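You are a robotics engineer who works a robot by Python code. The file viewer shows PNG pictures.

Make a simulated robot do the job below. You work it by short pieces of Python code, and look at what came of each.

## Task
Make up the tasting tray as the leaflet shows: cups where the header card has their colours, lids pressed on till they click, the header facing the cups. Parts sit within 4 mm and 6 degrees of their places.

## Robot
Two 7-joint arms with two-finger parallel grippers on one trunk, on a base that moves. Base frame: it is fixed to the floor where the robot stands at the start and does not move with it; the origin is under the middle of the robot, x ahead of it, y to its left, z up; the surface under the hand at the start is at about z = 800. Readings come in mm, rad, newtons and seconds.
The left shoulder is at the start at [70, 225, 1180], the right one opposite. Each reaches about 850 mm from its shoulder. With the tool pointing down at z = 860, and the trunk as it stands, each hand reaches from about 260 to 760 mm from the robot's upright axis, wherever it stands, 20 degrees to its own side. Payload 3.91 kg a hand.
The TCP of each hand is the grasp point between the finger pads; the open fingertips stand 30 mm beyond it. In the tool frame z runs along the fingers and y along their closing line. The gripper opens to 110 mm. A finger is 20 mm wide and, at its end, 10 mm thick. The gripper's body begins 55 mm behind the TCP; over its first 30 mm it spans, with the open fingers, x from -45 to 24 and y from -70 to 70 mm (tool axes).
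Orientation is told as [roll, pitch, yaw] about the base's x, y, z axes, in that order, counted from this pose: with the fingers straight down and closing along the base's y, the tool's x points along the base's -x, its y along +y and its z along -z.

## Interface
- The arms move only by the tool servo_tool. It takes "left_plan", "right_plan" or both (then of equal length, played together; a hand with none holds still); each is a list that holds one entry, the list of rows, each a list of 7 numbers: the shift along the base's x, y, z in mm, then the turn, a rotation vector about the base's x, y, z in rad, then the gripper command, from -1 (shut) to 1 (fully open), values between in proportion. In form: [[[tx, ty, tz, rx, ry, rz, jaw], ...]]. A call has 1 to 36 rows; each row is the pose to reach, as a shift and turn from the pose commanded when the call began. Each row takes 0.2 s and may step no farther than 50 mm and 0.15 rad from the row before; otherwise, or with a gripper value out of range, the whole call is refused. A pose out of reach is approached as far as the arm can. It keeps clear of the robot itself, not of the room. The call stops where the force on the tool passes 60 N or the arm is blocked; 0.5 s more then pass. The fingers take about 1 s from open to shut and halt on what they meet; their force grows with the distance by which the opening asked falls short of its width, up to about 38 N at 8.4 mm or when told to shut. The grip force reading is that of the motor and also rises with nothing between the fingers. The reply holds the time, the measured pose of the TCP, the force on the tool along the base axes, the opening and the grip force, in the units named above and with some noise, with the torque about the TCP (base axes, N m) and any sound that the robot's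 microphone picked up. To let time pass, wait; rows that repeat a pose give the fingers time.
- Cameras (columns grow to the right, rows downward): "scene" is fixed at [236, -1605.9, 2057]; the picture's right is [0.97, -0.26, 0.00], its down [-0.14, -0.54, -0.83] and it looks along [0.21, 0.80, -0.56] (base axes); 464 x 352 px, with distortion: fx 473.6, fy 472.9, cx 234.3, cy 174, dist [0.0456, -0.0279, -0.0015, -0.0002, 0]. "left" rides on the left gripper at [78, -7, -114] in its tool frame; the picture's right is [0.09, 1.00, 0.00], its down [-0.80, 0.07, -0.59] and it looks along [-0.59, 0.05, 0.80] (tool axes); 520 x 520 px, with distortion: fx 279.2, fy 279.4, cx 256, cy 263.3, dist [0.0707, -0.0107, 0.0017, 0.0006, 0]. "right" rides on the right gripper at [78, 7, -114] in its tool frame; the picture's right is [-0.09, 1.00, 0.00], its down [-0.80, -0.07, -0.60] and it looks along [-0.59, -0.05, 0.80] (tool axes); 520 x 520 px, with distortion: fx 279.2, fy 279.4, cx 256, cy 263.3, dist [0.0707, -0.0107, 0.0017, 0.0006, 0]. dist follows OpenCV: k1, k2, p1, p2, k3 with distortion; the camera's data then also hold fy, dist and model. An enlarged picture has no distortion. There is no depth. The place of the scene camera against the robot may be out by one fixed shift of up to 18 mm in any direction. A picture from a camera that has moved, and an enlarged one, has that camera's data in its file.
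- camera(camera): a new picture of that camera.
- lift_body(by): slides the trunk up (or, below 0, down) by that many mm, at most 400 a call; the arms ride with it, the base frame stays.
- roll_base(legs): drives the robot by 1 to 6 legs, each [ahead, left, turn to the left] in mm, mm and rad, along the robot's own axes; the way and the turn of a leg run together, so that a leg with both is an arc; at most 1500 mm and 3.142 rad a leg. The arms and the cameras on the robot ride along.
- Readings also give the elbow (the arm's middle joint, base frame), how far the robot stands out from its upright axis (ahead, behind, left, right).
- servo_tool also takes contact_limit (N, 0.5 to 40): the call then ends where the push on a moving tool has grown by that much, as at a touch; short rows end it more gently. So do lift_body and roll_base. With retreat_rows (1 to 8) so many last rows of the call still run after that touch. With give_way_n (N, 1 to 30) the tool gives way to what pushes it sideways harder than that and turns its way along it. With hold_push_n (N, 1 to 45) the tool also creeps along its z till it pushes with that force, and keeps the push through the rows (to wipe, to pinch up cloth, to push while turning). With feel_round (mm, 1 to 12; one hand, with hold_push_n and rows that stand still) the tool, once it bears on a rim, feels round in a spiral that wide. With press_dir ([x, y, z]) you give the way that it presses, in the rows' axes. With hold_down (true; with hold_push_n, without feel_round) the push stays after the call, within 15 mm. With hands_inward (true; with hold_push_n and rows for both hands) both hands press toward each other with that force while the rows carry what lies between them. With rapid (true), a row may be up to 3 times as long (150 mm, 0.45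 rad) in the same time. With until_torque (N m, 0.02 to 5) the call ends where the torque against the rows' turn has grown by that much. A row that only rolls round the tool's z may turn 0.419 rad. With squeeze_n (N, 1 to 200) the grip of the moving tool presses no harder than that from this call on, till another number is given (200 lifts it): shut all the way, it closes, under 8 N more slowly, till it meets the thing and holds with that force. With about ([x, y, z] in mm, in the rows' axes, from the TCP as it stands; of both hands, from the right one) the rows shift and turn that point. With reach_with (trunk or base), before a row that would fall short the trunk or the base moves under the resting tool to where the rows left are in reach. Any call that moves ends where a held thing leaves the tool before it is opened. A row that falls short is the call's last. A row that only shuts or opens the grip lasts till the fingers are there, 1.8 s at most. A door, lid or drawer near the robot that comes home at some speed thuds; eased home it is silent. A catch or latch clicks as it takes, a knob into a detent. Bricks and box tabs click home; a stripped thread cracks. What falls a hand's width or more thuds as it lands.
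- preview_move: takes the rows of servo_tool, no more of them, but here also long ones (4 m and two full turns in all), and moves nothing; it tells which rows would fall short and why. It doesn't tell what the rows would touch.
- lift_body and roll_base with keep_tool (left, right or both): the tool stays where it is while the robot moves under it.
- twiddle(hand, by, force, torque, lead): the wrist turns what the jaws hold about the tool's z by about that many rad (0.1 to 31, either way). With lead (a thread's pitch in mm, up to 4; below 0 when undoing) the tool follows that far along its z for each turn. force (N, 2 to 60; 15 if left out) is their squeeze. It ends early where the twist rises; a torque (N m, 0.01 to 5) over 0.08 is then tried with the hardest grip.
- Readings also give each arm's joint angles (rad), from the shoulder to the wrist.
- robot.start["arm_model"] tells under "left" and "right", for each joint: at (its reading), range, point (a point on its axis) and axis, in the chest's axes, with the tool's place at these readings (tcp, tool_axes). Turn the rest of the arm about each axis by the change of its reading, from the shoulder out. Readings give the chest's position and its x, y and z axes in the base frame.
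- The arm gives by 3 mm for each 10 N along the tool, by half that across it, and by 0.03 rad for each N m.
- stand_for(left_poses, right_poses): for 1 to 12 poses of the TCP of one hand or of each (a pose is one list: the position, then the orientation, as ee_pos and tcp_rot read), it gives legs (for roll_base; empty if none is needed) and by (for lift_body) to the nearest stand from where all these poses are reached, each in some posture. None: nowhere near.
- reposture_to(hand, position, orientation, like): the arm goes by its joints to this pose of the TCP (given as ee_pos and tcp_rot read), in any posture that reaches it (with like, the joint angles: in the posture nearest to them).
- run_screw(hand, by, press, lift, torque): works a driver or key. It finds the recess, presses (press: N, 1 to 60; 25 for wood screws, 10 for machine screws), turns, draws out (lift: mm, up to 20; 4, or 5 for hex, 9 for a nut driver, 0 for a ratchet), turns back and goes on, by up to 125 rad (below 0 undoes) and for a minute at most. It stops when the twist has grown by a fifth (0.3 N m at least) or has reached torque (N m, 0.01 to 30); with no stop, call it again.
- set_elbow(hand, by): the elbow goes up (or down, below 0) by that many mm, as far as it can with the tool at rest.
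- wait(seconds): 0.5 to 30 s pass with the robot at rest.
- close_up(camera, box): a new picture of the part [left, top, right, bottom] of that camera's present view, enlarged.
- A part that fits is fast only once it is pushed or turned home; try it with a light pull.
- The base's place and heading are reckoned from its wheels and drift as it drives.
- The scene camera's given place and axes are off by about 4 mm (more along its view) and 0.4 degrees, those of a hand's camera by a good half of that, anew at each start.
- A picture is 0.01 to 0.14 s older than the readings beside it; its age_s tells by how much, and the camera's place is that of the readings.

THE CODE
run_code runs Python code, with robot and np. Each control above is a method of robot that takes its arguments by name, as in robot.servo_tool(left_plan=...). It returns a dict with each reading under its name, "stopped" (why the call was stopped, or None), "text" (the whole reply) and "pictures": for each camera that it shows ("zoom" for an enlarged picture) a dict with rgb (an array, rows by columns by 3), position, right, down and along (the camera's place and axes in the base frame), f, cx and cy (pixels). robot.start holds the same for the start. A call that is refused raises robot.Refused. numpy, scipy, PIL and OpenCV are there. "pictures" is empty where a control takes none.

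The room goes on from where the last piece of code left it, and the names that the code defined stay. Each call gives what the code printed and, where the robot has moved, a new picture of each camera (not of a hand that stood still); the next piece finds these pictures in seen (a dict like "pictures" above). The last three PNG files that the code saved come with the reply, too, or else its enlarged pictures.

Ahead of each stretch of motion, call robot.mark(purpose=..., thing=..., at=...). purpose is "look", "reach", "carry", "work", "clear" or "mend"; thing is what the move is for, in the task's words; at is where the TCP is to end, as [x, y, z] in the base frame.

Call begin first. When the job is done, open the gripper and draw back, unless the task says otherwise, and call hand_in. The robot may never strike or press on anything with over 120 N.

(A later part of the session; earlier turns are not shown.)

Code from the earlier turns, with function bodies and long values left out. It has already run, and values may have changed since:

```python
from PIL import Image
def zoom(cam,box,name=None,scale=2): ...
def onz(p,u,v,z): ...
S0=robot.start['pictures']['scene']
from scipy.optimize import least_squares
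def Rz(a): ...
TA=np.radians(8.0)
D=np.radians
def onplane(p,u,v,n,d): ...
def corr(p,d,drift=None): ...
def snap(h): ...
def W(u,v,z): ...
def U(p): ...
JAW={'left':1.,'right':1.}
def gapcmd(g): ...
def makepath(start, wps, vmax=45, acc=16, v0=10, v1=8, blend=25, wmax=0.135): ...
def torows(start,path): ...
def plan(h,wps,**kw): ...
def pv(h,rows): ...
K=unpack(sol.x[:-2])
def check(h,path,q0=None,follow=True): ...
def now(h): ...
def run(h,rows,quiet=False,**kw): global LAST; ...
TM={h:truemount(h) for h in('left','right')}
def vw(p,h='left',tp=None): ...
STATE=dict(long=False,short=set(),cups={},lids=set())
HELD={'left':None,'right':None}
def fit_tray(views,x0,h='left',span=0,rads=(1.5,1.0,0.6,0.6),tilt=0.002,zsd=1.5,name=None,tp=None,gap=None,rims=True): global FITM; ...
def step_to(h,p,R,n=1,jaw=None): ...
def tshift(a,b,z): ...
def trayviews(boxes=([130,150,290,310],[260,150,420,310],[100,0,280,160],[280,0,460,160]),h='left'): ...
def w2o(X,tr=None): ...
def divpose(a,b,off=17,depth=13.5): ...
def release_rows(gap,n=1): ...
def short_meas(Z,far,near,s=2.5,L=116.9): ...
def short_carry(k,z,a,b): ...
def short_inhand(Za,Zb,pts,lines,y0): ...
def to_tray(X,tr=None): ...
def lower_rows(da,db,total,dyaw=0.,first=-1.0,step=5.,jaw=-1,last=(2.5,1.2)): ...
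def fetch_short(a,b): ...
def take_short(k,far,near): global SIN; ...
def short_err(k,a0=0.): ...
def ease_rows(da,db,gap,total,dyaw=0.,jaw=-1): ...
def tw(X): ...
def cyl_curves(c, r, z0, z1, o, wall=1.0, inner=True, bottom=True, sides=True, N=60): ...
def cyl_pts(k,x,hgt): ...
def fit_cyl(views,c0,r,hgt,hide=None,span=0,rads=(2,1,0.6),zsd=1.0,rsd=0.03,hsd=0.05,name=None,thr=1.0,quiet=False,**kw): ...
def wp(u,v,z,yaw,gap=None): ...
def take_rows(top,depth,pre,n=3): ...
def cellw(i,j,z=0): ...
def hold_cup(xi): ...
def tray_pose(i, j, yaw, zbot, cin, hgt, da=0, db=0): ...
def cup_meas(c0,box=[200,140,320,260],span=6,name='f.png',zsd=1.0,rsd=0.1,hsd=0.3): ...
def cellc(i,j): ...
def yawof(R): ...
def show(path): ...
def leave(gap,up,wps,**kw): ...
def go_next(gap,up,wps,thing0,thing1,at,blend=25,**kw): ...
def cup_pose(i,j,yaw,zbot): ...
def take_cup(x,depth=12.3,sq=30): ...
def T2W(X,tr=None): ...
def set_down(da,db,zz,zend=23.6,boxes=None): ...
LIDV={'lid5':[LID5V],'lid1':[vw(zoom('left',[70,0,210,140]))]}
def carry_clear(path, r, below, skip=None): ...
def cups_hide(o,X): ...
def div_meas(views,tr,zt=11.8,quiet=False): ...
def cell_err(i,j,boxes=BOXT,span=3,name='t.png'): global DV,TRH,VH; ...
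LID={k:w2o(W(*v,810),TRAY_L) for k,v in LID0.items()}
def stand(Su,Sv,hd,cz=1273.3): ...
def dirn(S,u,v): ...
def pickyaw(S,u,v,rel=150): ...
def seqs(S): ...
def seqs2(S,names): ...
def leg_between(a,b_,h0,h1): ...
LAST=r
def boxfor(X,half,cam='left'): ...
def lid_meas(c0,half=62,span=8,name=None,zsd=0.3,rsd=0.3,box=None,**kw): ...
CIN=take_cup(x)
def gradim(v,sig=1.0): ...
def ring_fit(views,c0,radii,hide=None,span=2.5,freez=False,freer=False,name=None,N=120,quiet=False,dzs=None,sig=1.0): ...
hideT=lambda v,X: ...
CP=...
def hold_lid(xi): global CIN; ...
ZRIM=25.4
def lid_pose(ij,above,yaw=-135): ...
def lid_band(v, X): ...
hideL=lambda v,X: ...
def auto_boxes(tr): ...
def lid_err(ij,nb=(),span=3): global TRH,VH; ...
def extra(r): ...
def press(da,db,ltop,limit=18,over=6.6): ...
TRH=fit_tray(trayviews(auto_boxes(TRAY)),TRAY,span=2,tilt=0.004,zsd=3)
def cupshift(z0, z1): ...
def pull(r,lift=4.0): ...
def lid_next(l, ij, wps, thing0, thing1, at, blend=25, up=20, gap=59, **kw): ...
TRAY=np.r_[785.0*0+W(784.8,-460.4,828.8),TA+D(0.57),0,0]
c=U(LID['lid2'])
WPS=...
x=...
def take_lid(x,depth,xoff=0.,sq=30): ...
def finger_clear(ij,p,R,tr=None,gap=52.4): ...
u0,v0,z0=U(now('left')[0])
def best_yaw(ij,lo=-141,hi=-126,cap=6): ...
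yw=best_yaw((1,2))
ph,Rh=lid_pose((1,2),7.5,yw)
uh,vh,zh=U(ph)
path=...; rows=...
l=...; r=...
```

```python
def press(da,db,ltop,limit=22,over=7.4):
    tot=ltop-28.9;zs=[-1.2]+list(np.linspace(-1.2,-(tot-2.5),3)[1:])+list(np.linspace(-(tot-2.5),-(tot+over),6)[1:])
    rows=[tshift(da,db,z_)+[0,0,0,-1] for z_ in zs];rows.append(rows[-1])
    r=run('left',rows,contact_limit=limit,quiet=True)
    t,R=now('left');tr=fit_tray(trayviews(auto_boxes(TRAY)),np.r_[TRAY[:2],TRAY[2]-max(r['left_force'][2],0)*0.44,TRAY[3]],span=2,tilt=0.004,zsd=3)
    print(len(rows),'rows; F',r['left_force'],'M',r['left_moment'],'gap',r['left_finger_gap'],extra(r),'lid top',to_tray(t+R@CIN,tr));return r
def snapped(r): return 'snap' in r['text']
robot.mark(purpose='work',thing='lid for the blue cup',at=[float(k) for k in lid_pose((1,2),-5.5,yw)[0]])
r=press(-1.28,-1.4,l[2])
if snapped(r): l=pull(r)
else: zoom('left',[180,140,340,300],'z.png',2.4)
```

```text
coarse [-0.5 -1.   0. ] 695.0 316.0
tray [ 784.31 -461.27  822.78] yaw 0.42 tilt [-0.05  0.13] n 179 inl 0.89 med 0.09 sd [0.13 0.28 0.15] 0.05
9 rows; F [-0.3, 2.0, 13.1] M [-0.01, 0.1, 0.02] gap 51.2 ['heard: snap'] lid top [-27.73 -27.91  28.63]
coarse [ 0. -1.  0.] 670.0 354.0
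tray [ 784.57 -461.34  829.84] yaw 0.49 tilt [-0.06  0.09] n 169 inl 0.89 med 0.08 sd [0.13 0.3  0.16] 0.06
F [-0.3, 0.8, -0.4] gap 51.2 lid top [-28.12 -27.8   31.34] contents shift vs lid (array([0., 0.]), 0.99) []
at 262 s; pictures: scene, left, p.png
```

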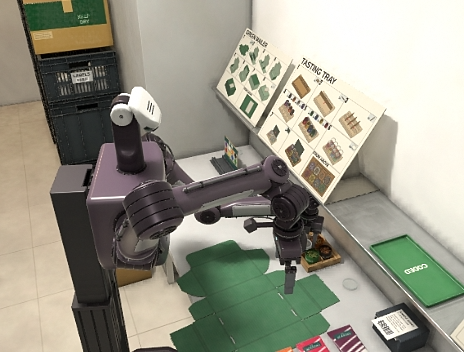

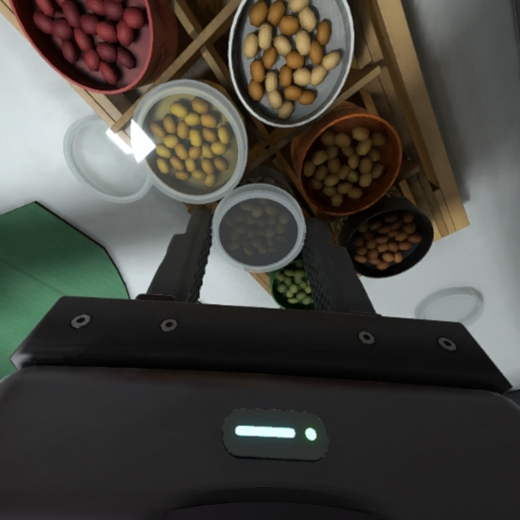

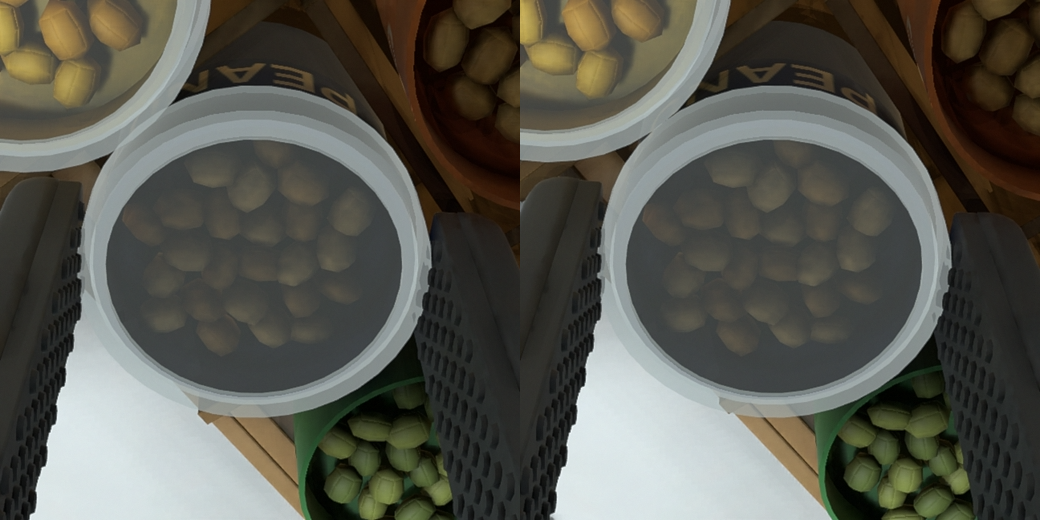

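```python
CP[0,2]=np.array([27.55,-27.0]);CP[0,1]=np.array([27.2,27.2]);CP[1,0]=np.array([-27.4,81.6]);TRAY=np.r_[W(784.5,-460.9,828.8),TA+D(0.5),0,0]
c=U(LID['lidB']);c[0]-=1;u0,v0,z0=U(now('left')[0])
WPS=[wp(u0-20,v0+26,902,-129,62),wp(670,-320,892,-118,66),wp(c[0]+18,c[1]-38,855,-90),wp(c[0],c[1],848,-88)]
r=lid_next(l,(1,2),WPS,'lid for the blue cup','lid',W(c[0],c[1],832))
if r: x=lid_meas(LID['lidB'],box=[195,140,325,270],span=5,name='f.png',zsd=3,rsd=0.01)
```

```text
sim ok True J6 -1.91 -1.73 J5 0.29 0.45 shelf 27 end q [-0.01  0.17  1.03  1.64  0.44 -1.8  -2.71]
16 rows: every row is in reach
released 59.1 [-0.4, 0.4, -0.8] []
left t=267.0 uvz=[503.98   8.36 847.89] rpy=[  0.    -0.   -87.98] F=[-0.1, -1.0, 0.1] M=[0.02, 0.02, 0.01] gap=66.3 grip=0.1
   q=[0.005, 0.148, 1.073, 1.653, 0.323, -1.798, -2.634] elbow=[ 268. -253.  980.] chestz=1274.6 shelf=182 stopped=None
   !! ["left joints allow a turn about the tool's z of: [1.571, -2.094]"]
cyl [506.63  11.74 811.3 ] r 26.20 h 8.97 n 77 inl 1.00 med 0.03
   in tool [ 3.29  2.77 36.58]
at 267 s; pictures: scene, left, f.png
```

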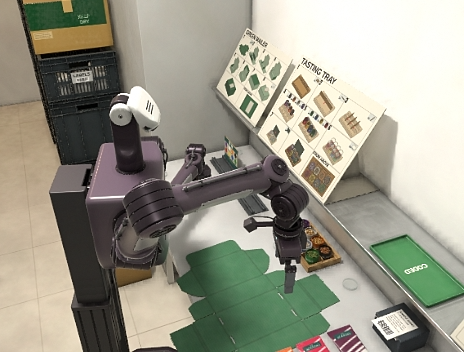

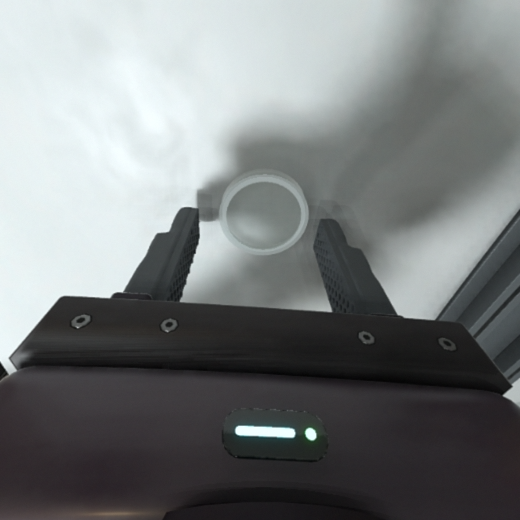

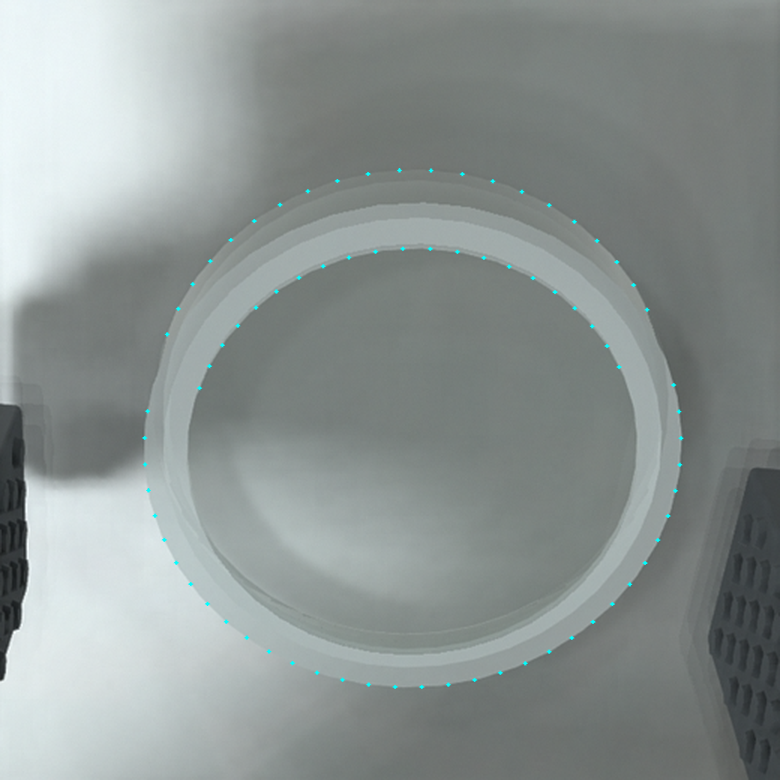

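```python
xi=take_lid(x,7.3,xoff=1.0)
yw=best_yaw((1,3));ph,Rh=lid_pose((1,3),7.5,yw);uh,vh,zh=U(ph);u0,v0,z0=U(now('left')[0])
rows,path=plan('left',[(W(u0,v0,z0+12),now('left')[1]),wp(u0+14,v0-34,851,-90),wp(uh-80,vh+130,zh+4,-124),wp(uh-26,vh+26,zh+4,yw+1.5),(ph,Rh)],blend=25,acc=11,vmax=45,v0=7,v1=6)
check('left',path);show(path)
if pv('left',rows) and 50.5<LAST['left_finger_gap']<53:
    robot.mark(purpose='carry',thing='lid for the green cup',at=[float(k) for k in lid_pose((1,3),-5.5,yw)[0]])
    r=run('left',rows)
    if not r['stopped']: ct,l=lid_err((1,3),nb=((0,2),(0,3)))
```

```text
down [-0.5, -1.0, 0.0] None [506.68  10.85 833.76]
gap 52.0 grip 29.5 F [0.3, -1.1, 0.6] None
cyl [506.38  10.74 810.97] r 26.20 h 8.98 n 64 inl 1.00 med 0.02
   in tool [-0.01 -0.15 22.84]
yaw -133.0 {'black': 3.3, 'blue': 3.2}
sim ok True J6 -1.91 -1.68 J5 0.2 0.33 shelf 26 end q [ 0.72 -0.09 -0.14  0.95  0.2  -1.68 -2.06]
(507 11 841|-88|0) (512 -3 846|-89|0) (522 -27 851|-90|0) (537 -64 856|-94|0) (553 -105 861|-97|0) (570 -146 866|-101|0) (587 -187 871|-104|0) (603 -228 875|-108|0) (620 -269 880|-111|0) (636 -311 885|-115|0) (653 -352 890|-119|0) (670 -393 895|-122|0) (688 -433 897|-125|0) (709 -473 897|-128|0) (726 -505 897|-131|0) (740 -525 896|-132|0) (750 -535 895|-132|0) (754 -539 894|-132|0) (758 -544 893|-132|0)
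19 rows: every row is in reach
left t=274.0 uvz=[ 757.77 -543.63  892.21] rpy=[  -0.05   -0.06 -132.47] F=[-0.3, 0.3, 0.4] M=[-0.05, -0.01, 0.03] gap=52.0 grip=29.8
   q=[0.693, -0.084, -0.122, 1.005, 0.126, -1.7, -1.995] elbow=[ 429. -397. 1055.] chestz=1274.5 shelf=29 stopped=None
   !! ["left joints allow a turn about the tool's z of: [2.443, -6.283]"]
coarse [0.5 0.  0. ] 527.0 220.0
tray [ 785.   -460.75  828.43] yaw 0.41 tilt [0.08 0.11] n 133 inl 0.86 med 0.08 sd [0.13 0.27 0.25] 0.11
cyl [ 757.61 -543.55  869.37] r 26.20 h 9.04 n 63 inl 1.00 med 0.03
   in tool [-0.02 -0.15 22.84]
ring [ 757.91 -542.91  853.74] dr 0.00 n 120 q 1.75
target rim [-27.72 -81.92] was [-27.4 -82.3]
  nb (0, 2) [ 27.43 -26.6 ] was [ 27.55 -27.  ]
  nb (0, 3) [ 26.63 -81.22] was [ 26.65 -81.6 ]
lid top in tray [-28.05 -82.53  41.03] skirt above rim 6.7 err direct [0.33 0.6 ] err by map [0.65 0.23] tcp [-27.94 -82.58]
at 274 s; pictures: scene, left, f.png, a.png
```

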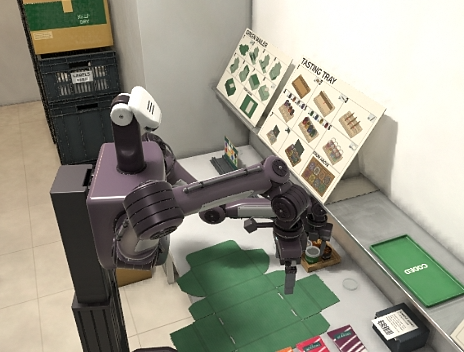

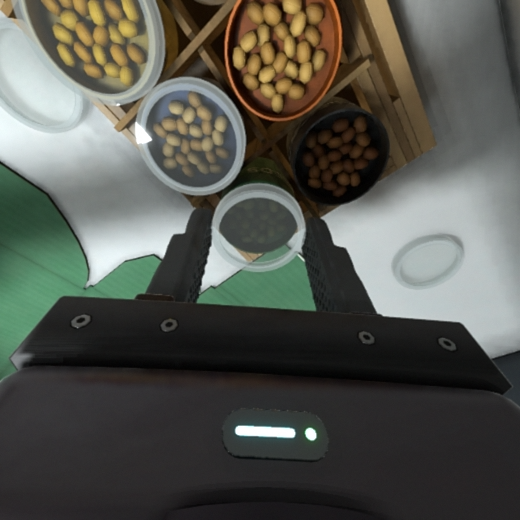

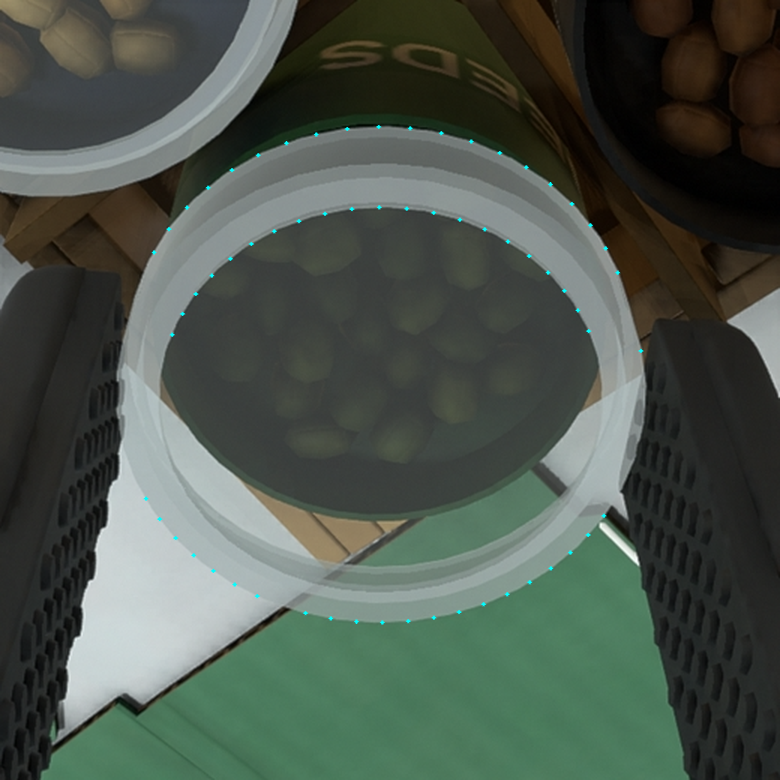

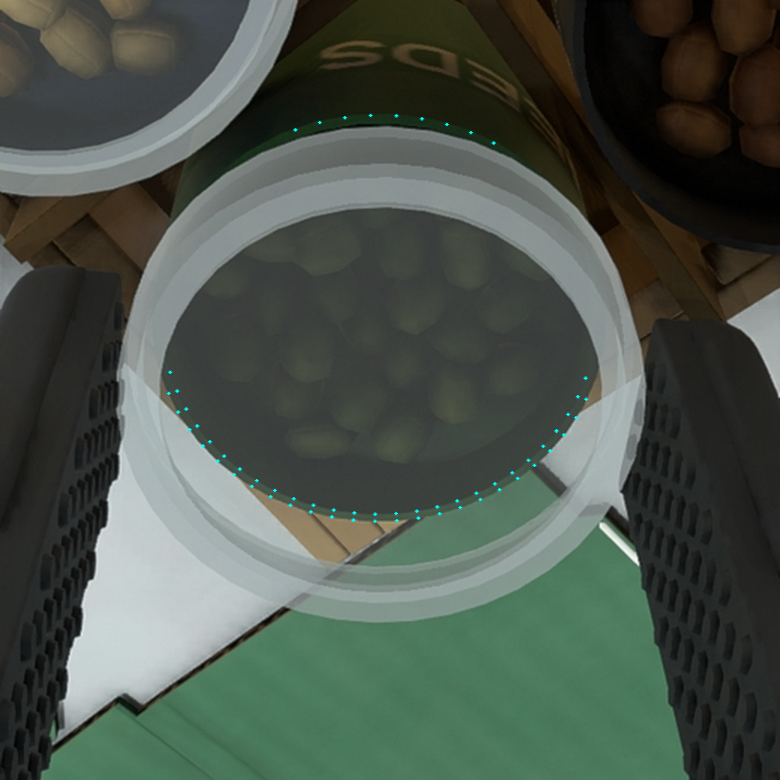

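```python
LIDV['lid7'].append(vw(zoom('left',[380,215,475,310])));TRH7=TRH.copy()
robot.mark(purpose='work',thing='lid for the green cup',at=[float(k) for k in lid_pose((1,3),-5.5,yw)[0]])
r=press(0.3,0.5,l[2])
if snapped(r): l=pull(r)
else: zoom('left',[180,140,340,300],'z.png',2.4)
```

```text
coarse [0. 0. 0.] 451.0 216.0
tray [ 784.79 -461.28  822.46] yaw 0.41 tilt [0.08 0.15] n 115 inl 0.86 med 0.10 sd [0.14 0.33 0.3 ] 0.13
9 rows; F [-1.2, 1.0, 12.2] M [0.04, 0.15, -0.02] gap 52.0 ['heard: snap'] lid top [-27.42 -81.57  28.63]
coarse [ 1.  -0.5  0. ] 474.0 198.0
tray [ 785.37 -461.25  829.57] yaw 0.46 tilt [0.05 0.12] n 116 inl 0.84 med 0.10 sd [0.14 0.32 0.29] 0.12
F [-0.6, -0.1, 0.5] gap 52.0 lid top [-28.34 -81.72  30.63] contents shift vs lid (array([0., 0.]), 0.99) []
at 277 s; pictures: scene, left, p.png
```

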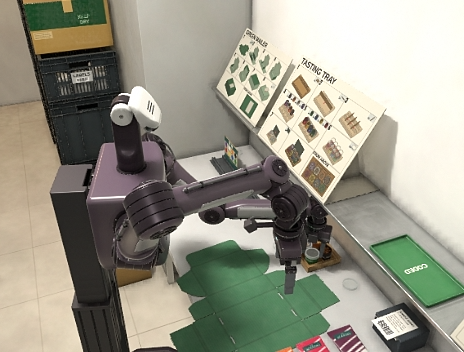

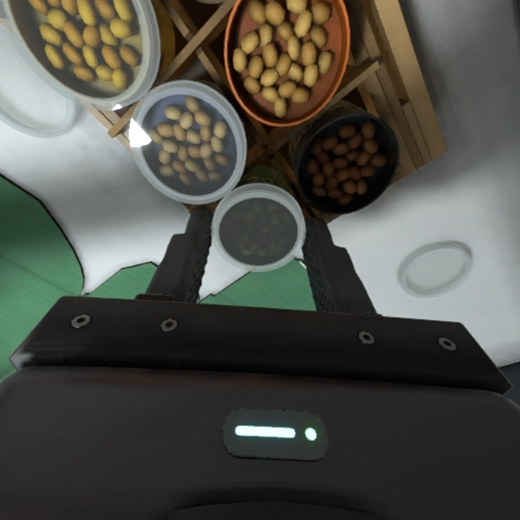

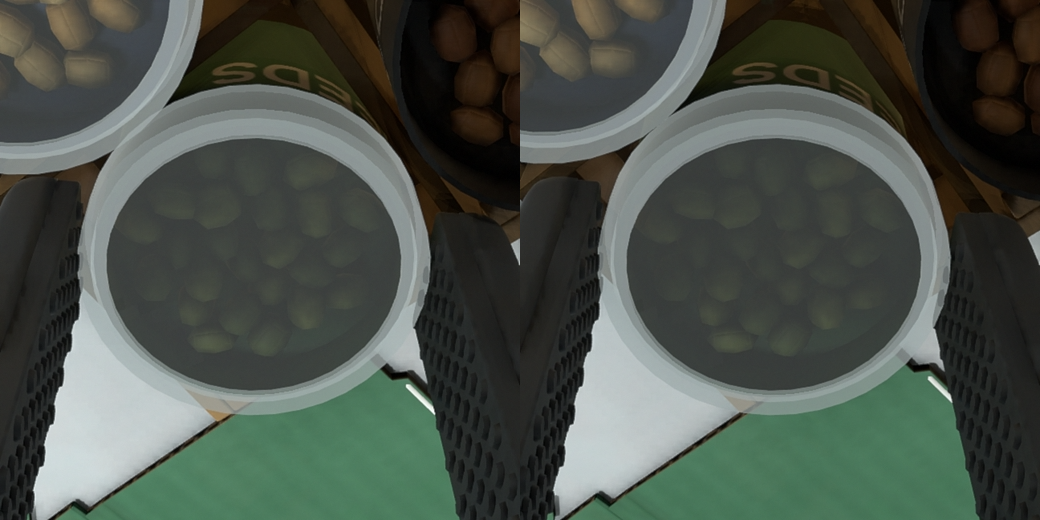

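```python
zc=zoom('scene',[190,70,300,175],'s.png',2.5)
Sc0=corr(S0,K['S'])
for nm,px_,z_ in (('table front-left',(134,169),801),('table back-left',(248.5,145),801),('shelf front-left',(217,88),1162),('left leg foot',(170,283),0)):
    print(nm,U(onz(Sc0,*px_,z_)).round())
im=Image.fromarray(S0['rgb'][60:200,110:290]).resize((1260,980),Image.BICUBIC);im.save('a.png')
```

```text
table front-left [290. 332. 801.]
table back-left [896. 338. 801.]
shelf front-left [ 714.  311. 1162.]
left leg foot [405. 303.   0.]
at 277 s; pictures: s.png, a.png
```

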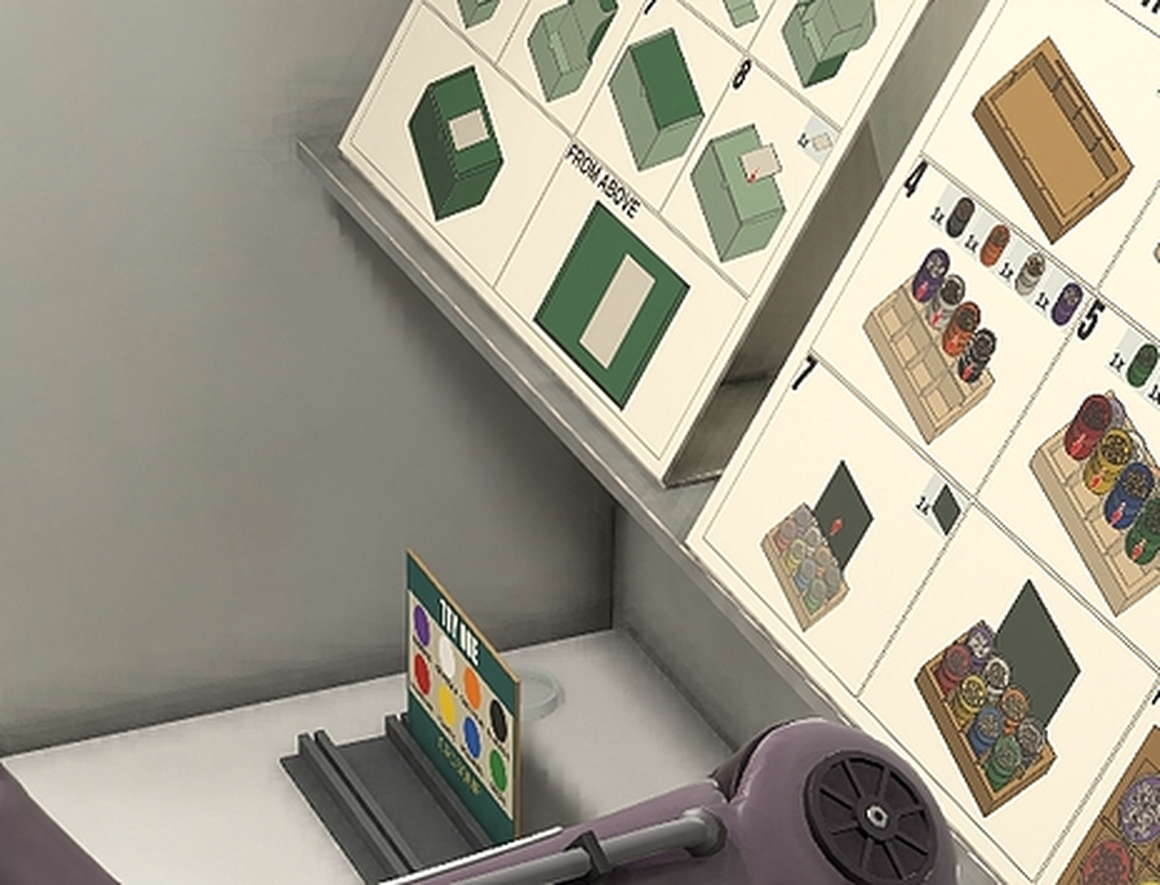

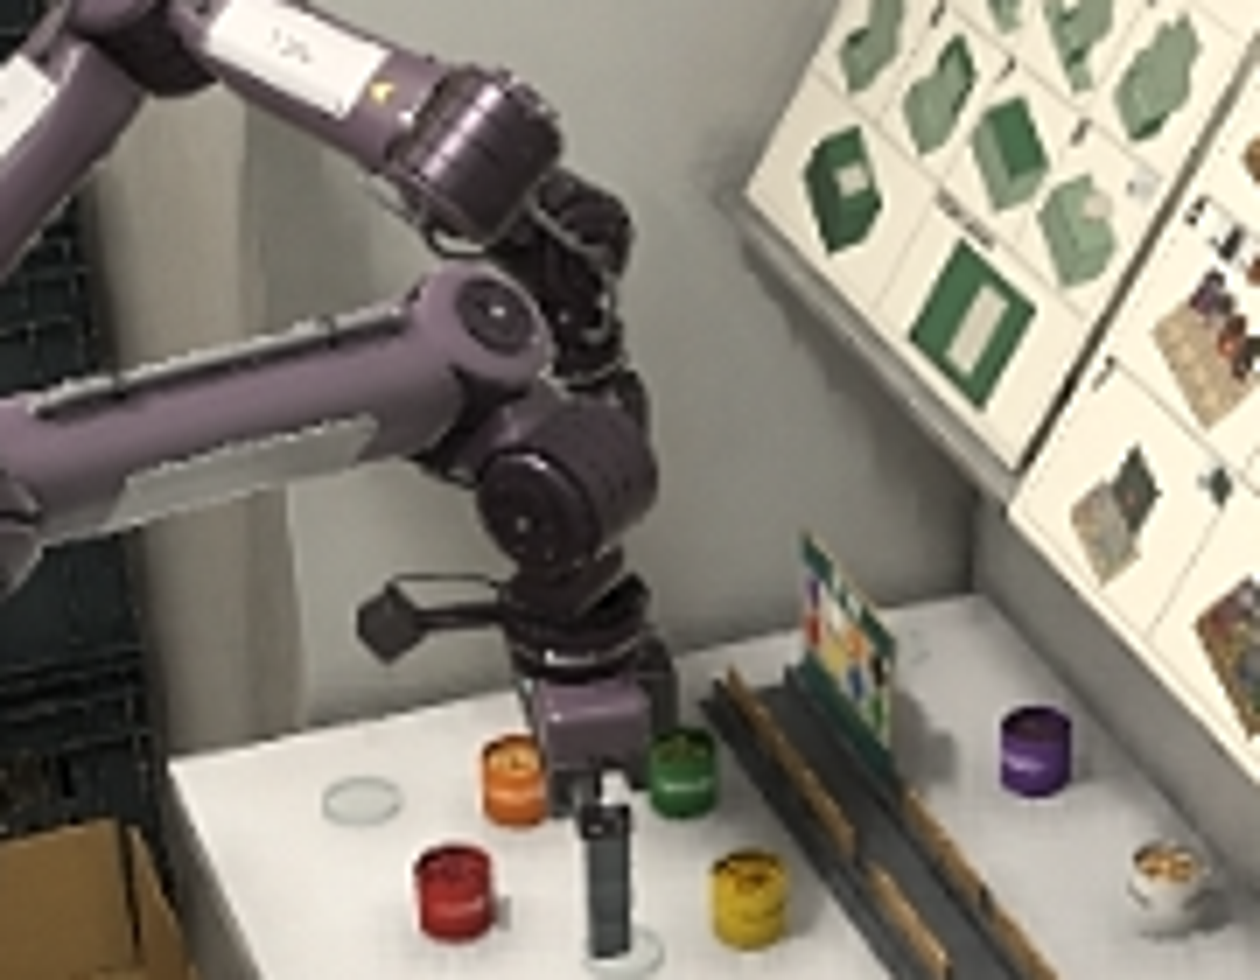

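```python
z8=zoom('scene',[220,128,260,168],'a.png',2.4)
zw_=zoom('scene',[150,135,230,175],'b.png',2.4)
print(z8['rgb'].shape,zw_['rgb'].shape,K['S'])
```

```text
(354, 464, 3) (354, 464, 3) [-11.23  -4.65   0.39   0.    -0.    -0.01]
at 277 s; pictures: a.png, b.png
```

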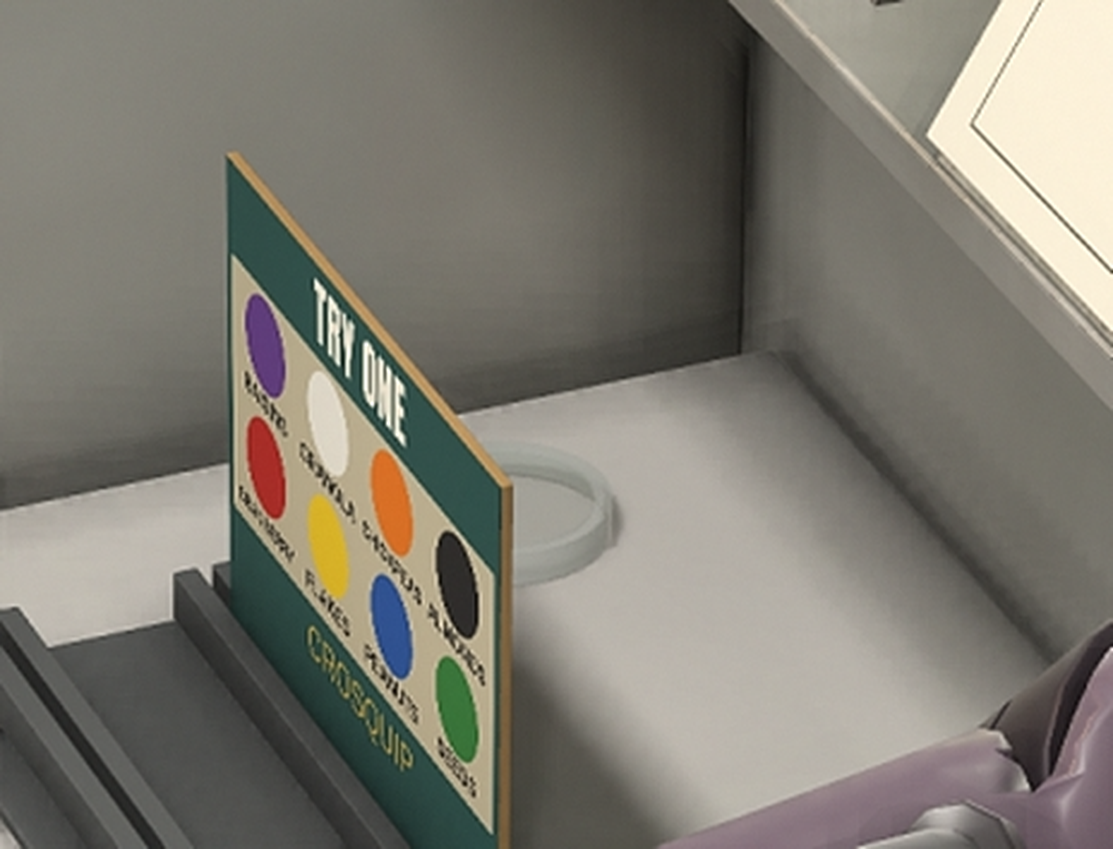

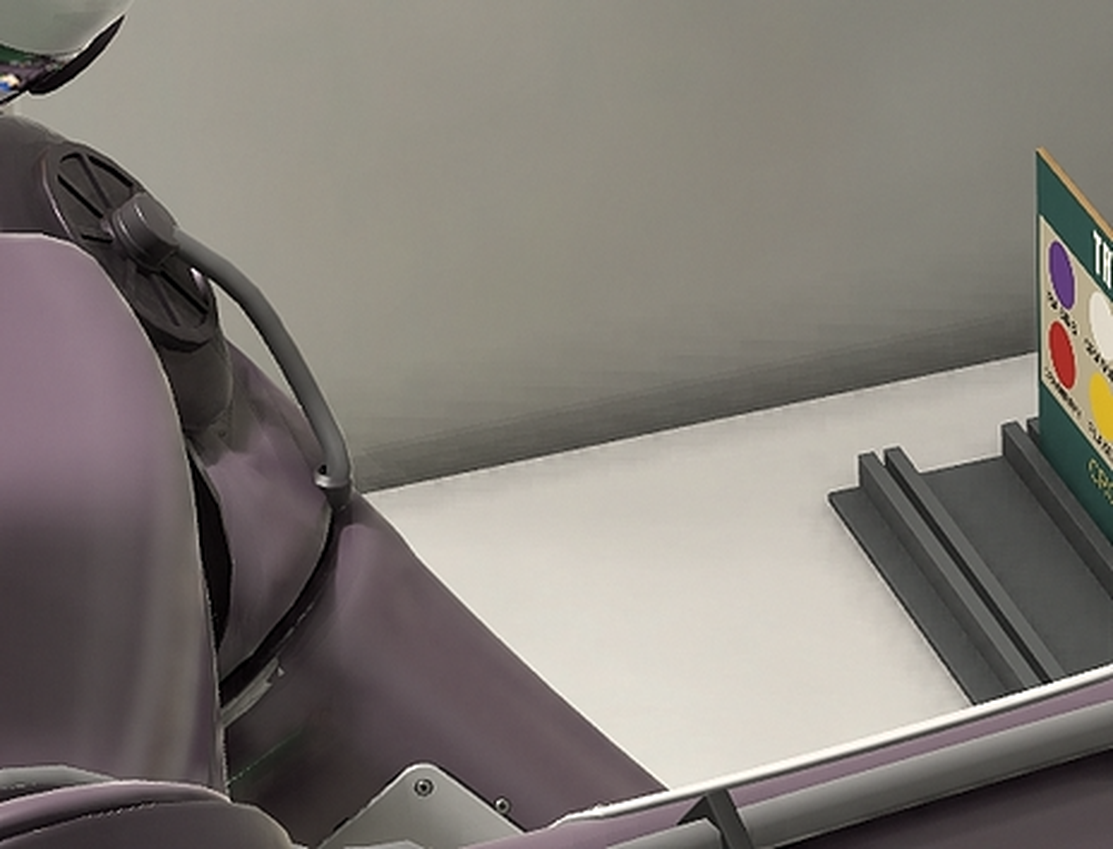

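```python
c8=corr(z8,K['S']);cw=corr(zw_,K['S']);f_=lambda a,b:((a+.5)/2.4-.5,(b+.5)/2.4-.5)
for nm,px_ in (('table corner',(775,349)),('left edge a',(0,510)),('left edge b',(600,384)),('back edge',(1040,660)),('back edge2',(900,500))):
    print(nm,U(onz(c8,*f_(*px_),801)).round(1))
print('edge near',U(onz(cw,*f_(370,492),801)).round(1))
nU_=Rz(TA)@np.array([1.,0,0])
for uw in (911,914,920):
    print(uw,[U(onplane(c8,*f_(*px_),nU_,uw)).round(1) for px_ in((748,60),(742,345))])
pts=np.array([onz(c8,*f_(*p_),810) for p_ in((490,443),(530,444),(570,456),(598,478),(612,505))])
s=least_squares(lambda c:np.linalg.norm(pts[:,:2]-c,axis=1)-26.2,pts[:,:2].mean(0)+[-5,-20]);print('lid8',U(np.r_[s.x,810]),s.fun)
for px_ in((231,155),(506,488)): print('header top',[U(onplane(c8,*f_(*px_),nU_,uw)).round(1) for uw in(730,732)])
print('rack corner',U(onz(c8,*f_(176,572),817)),U(onz(cw,*f_(830,493),803)))
```

```text
table corner [907.2 341.  801. ]
left edge a [702.5 339.9 801. ]
left edge b [860.3 341.3 801. ]
back edge [906.4 185.5 801. ]
back edge2 [906.  263.9 801. ]
edge near [504.3 337.6 801. ]
911 [array([911. , 370.1, 866.6]), array([911. , 368.9, 786.2])]
914 [array([914. , 376.7, 862.7]), array([914. , 375.5, 782. ])]
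920 [array([920. , 389.7, 854.8]), array([920. , 388.6, 773.6])]
lid8 [810.75 286.42 810.  ] [-0.09  0.43  0.02 -0.75  0.55]
header top [array([730. , 256.2, 936.5]), array([732. , 261.3, 933.4])]
header top [array([730. ,  93.9, 939. ]), array([732. ,  98.6, 935.9])]
rack corner [722.29 273.32 817.  ] [655.66 273.2  803.  ]
at 277 s; pictures: none, as the robot has not moved
```

```python
c=U(LID['lid1'])+[0.5,1.5,0];u0,v0,z0=U(now('left')[0])
WPS=[wp(u0-20,v0+28,901,-130,62),wp(660,-310,890,-110,66),wp(535,0,870,-64),wp(c[0]+20,c[1]-36,855,-32),wp(c[0],c[1],848,-28)]
r=lid_next(l,(1,3),WPS,'lid for the green cup','lid',W(c[0],c[1],832),vmax=47)
if r: x=lid_meas(W(c[0],c[1],810.5),box=[195,140,325,270],span=6,name='f.png',zsd=3,rsd=0.01)
```

```text
sim ok True J6 -1.9 -1.52 J5 0.11 0.42 shelf 26 end q [ 0.06  0.78  1.52  0.74  0.39 -1.52 -2.12]
22 rows: every row is in reach
released 58.7 [-0.1, -0.5, -0.3] []
left t=283.5 uvz=[401.33 242.76 848.29] rpy=[ -0.03   0.   -27.99] F=[0.2, -0.5, -0.2] M=[0.01, 0.02, 0.02] gap=65.8 grip=0.0
   q=[0.047, 0.764, 1.527, 0.773, 0.393, -1.534, -2.128] elbow=[ 314. -100. 1071.] chestz=1274.6 shelf=277 stopped=None
   !! ["left joints allow a turn about the tool's z of: [2.269, -5.934]"]
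cyl [397.59 239.12 810.35] r 26.20 h 8.75 n 74 inl 0.92 med 0.03
   in tool [ 1.59 -4.95 37.94]
at 283 s; pictures: scene, left, f.png
```

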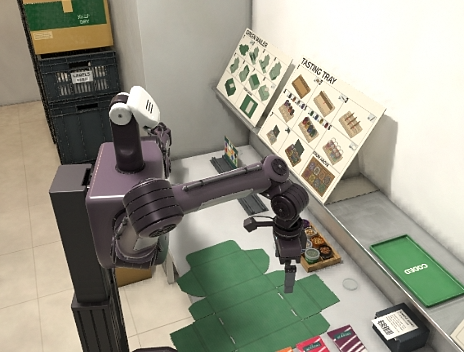

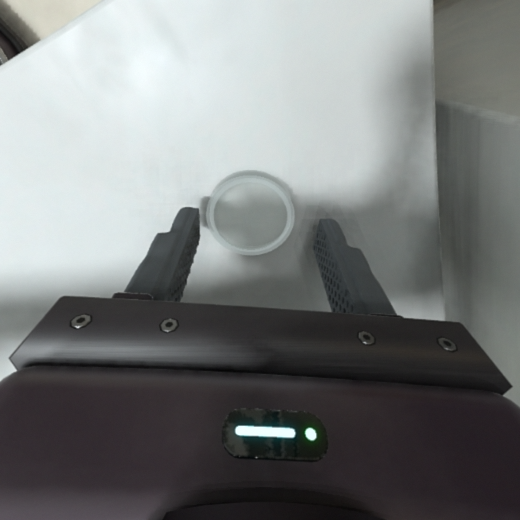

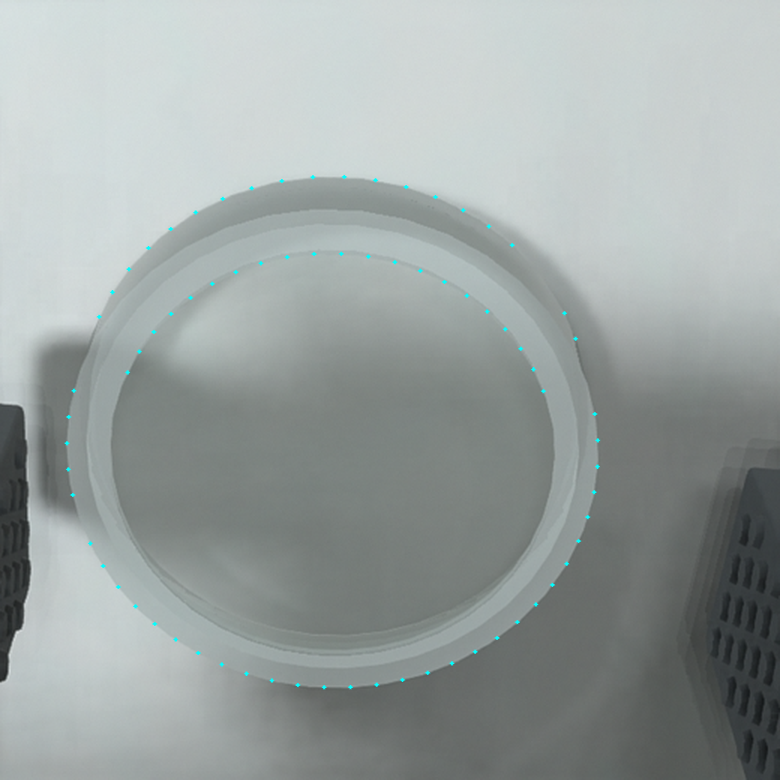

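```python
lv=vw(snap('left'));print('table left edge',U(onz(lv,433.5,30,801)),U(onz(lv,443,290,801)),'front edge',U(onz(lv,50,33,801)))
WALLV=[lv,vw(zoom('left',[400,40,520,160]))]
xi=take_lid(x,7.3,xoff=0.3)
yw=best_yaw((1,0));ph,Rh=lid_pose((1,0),7.5,yw);uh,vh,zh=U(ph);u0,v0,z0=U(now('left')[0])
rows,path=plan('left',[(W(u0,v0,z0+12),now('left')[1]),wp(u0+18,v0-32,851,-31),wp(560,-20,872,-72),wp(uh-62,vh+105,zh+4,-121),wp(uh-20,vh+30,zh+4,yw+3),(ph,Rh)],blend=25,acc=11,vmax=46,v0=7,v1=6)
check('left',path);show(path)
if pv('left',rows) and 50.5<LAST['left_finger_gap']<53:
    robot.mark(purpose='carry',thing='lid for the red cup',at=[float(k) for k in lid_pose((1,0),-5.5,yw)[0]])
    r=run('left',rows)
    if not r['stopped']: ct,l=lid_err((1,0),nb=((0,0),(0,1)))
```

```text
table left edge [351.17 343.37 801.  ] [511.05 344.82 801.  ] front edge [289.71 193.06 801.  ]
down [-0.3, -0.4, -0.4] None [397.86 238.98 832.8 ]
gap 51.8 grip 27.9 F [-0.4, 1.0, -0.1] None
cyl [397.46 238.98 811.11] r 26.20 h 8.88 n 61 inl 0.87 med 0.03
   in tool [ 0.31 -0.17 21.75]
yaw -133.0 {'yellow': 4.9, 'purple': 4.6}
sim ok True J6 -1.9 -1.52 J5 0.2 0.53 shelf 31 end q [ 0.53  0.1   0.07  1.24  0.2  -1.78 -2.32]
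(398 239 840|-28|0) (405 226 845|-29|0) (418 203 851|-32|0) (439 170 854|-38|0) (464 131 858|-45|0) (488 93 862|-52|0) (513 54 865|-59|0) (537 16 869|-66|0) (561 -23 872|-73|0) (582 -63 876|-80|0) (604 -103 880|-88|0) (625 -143 884|-96|0) (646 -183 888|-103|0) (667 -223 891|-111|0) (688 -263 895|-119|0) (710 -302 896|-124|0) (728 -335 896|-128|0) (741 -357 895|-131|0) (750 -370 894|-132|0) (753 -375 893|-132|0) (756 -380 892|-132|0)
21 rows: every row is in reach
left t=291.1 uvz=[ 756.03 -379.77  890.84] rpy=[  -0.03    0.01 -132.47] F=[-0.1, 0.2, -0.5] M=[0.0, 0.02, -0.03] gap=51.8 grip=27.7
   q=[0.504, 0.089, 0.11, 1.281, 0.105, -1.789, -2.255] elbow=[ 403. -331. 1021.] chestz=1273.9 shelf=36 stopped=None
   !! ["left joints allow a turn about the tool's z of: [1.92, -2.094]"]
coarse [1. 0. 0.] 1797.0 966.0
tray [ 785.22 -460.79  829.03] yaw 0.26 tilt [-0.04  0.1 ] n 436 inl 0.89 med 0.12 sd [0.05 0.05 0.14] 0.03
cyl [ 756.13 -379.4   869.09] r 26.19 h 9.01 n 62 inl 0.98 med 0.02
   in tool [ 0.33 -0.17 21.75]
ring [ 756.48 -379.71  854.44] dr 0.00 n 123 q 1.62
target rim [-28.42  81.19] was [-27.4  81.6]
  nb (0, 0) [27.91 82.06] was [28.  82.3]
  nb (0, 1) [27.33 26.88] was [27.2 27.2]
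lid top in tray [-28.81  81.49  40.05] skirt above rim 5.7 err direct [ 0.39 -0.29] err by map [1.41 0.11] tcp [-28.94  81.12]
at 291 s; pictures: scene, left, f.png, a.png
```

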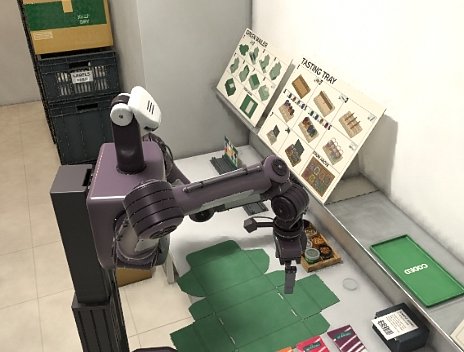

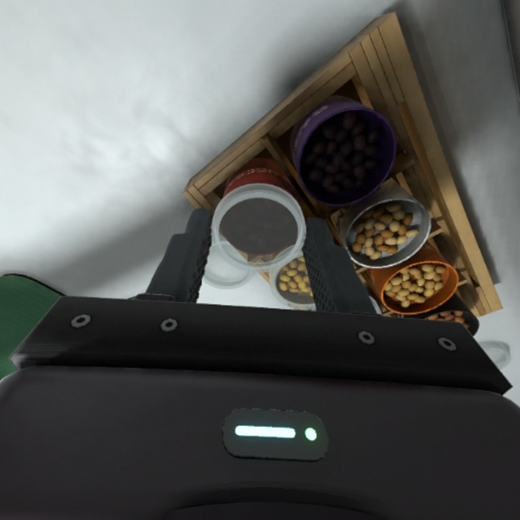

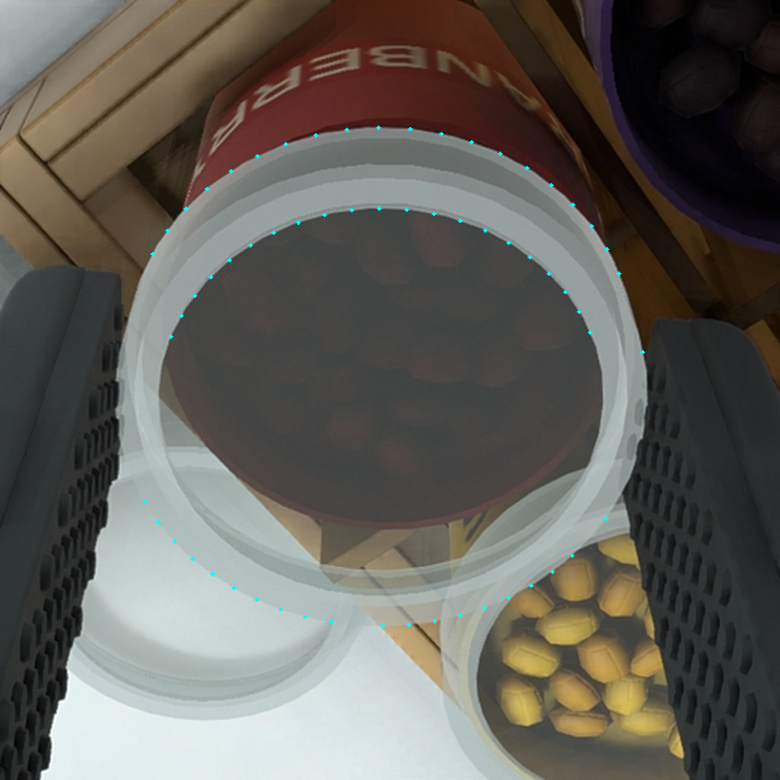

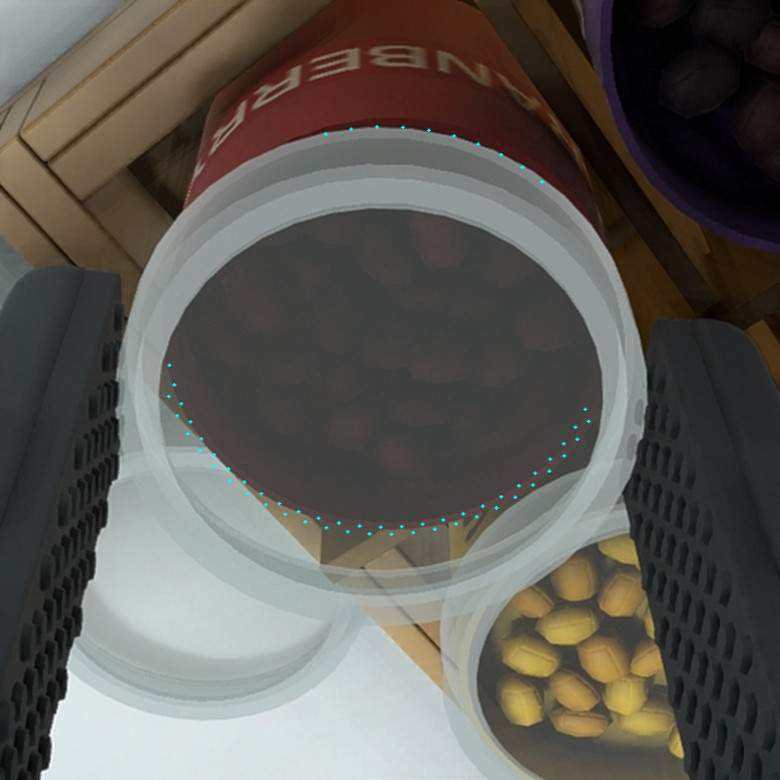

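```python
def lid_band(v,X):
    t,R=now('left');Xt=(X-t)@R;o=TM['left'][0];d=Xt-o;rs=[]
    for z_ in (CIN[2],CIN[2]+9):
        p_=o+d*((z_-o[2])/d[:,2])[:,None];rs.append(np.linalg.norm(p_[:,:2]-CIN[:2],axis=1))
    return ~((rs[0]<21.0)&(rs[1]<23.4))
v=vw(zoom('left',[190,160,330,300]))
c=ring_fit([v],T2W(np.r_[CP[1,0],ZRIM]),(24.2,23.2),hideL,span=0.75,name='a.png');print(to_tray(c,TRH),to_tray(c,TRH)[:2]-l[:2])
```

```text
ring [ 757.46 -379.62  854.44] dr 0.00 n 100 q 1.42
[-27.45  81.28  25.4 ] [ 1.37 -0.21]
at 291 s; pictures: a.png
```

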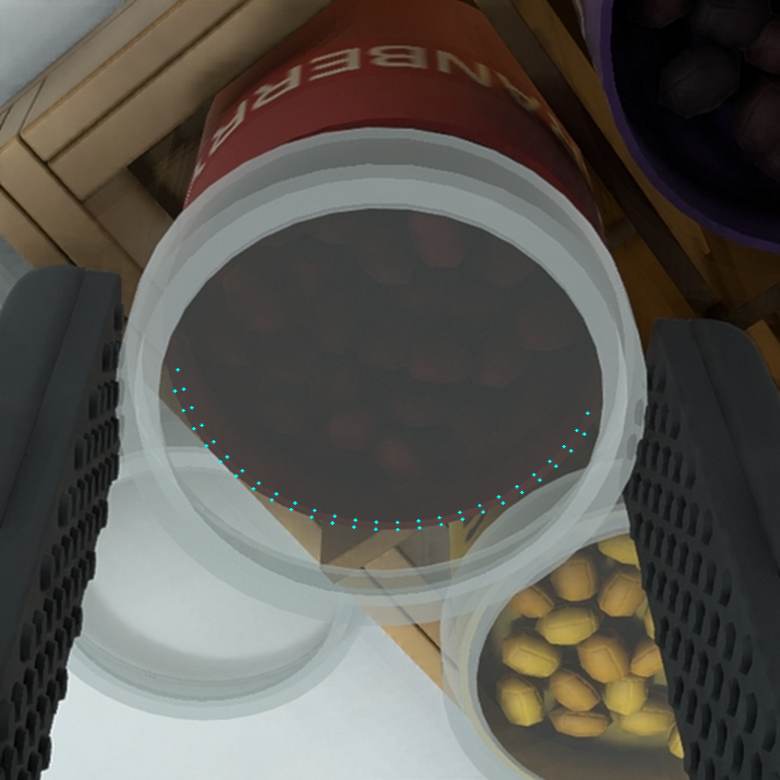

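```python
robot.mark(purpose='work',thing='lid for the red cup',at=[float(k) for k in lid_pose((1,0),-5.5,yw)[0]])
r=press(1.28,-0.2,l[2])
if snapped(r): l=pull(r,lift=4.5)
else: zoom('left',[180,140,340,300],'z.png',2.4)
```

```text
coarse [0. 0. 0.] 1655.0 986.0
tray [ 784.6  -460.82  822.7 ] yaw 0.27 tilt [-0.08  0.15] n 415 inl 0.90 med 0.12 sd [0.06 0.05 0.13] 0.03
9 rows; F [-1.0, 1.2, 11.6] M [0.04, 0.12, 0.01] gap 51.8 ['heard: snap'] lid top [-26.89  81.26  28.9 ]
coarse [0. 0. 0.] 1725.0 1056.0
tray [ 784.06 -460.88  828.97] yaw 0.32 tilt [-0.05  0.12] n 428 inl 0.90 med 0.11 sd [0.05 0.05 0.13] 0.03
F [0.6, -0.8, -0.6] gap 51.8 lid top [-26.1   81.2   32.22] contents shift vs lid (array([0., 0.]), 0.97) []
at 294 s; pictures: scene, left, p.png
```

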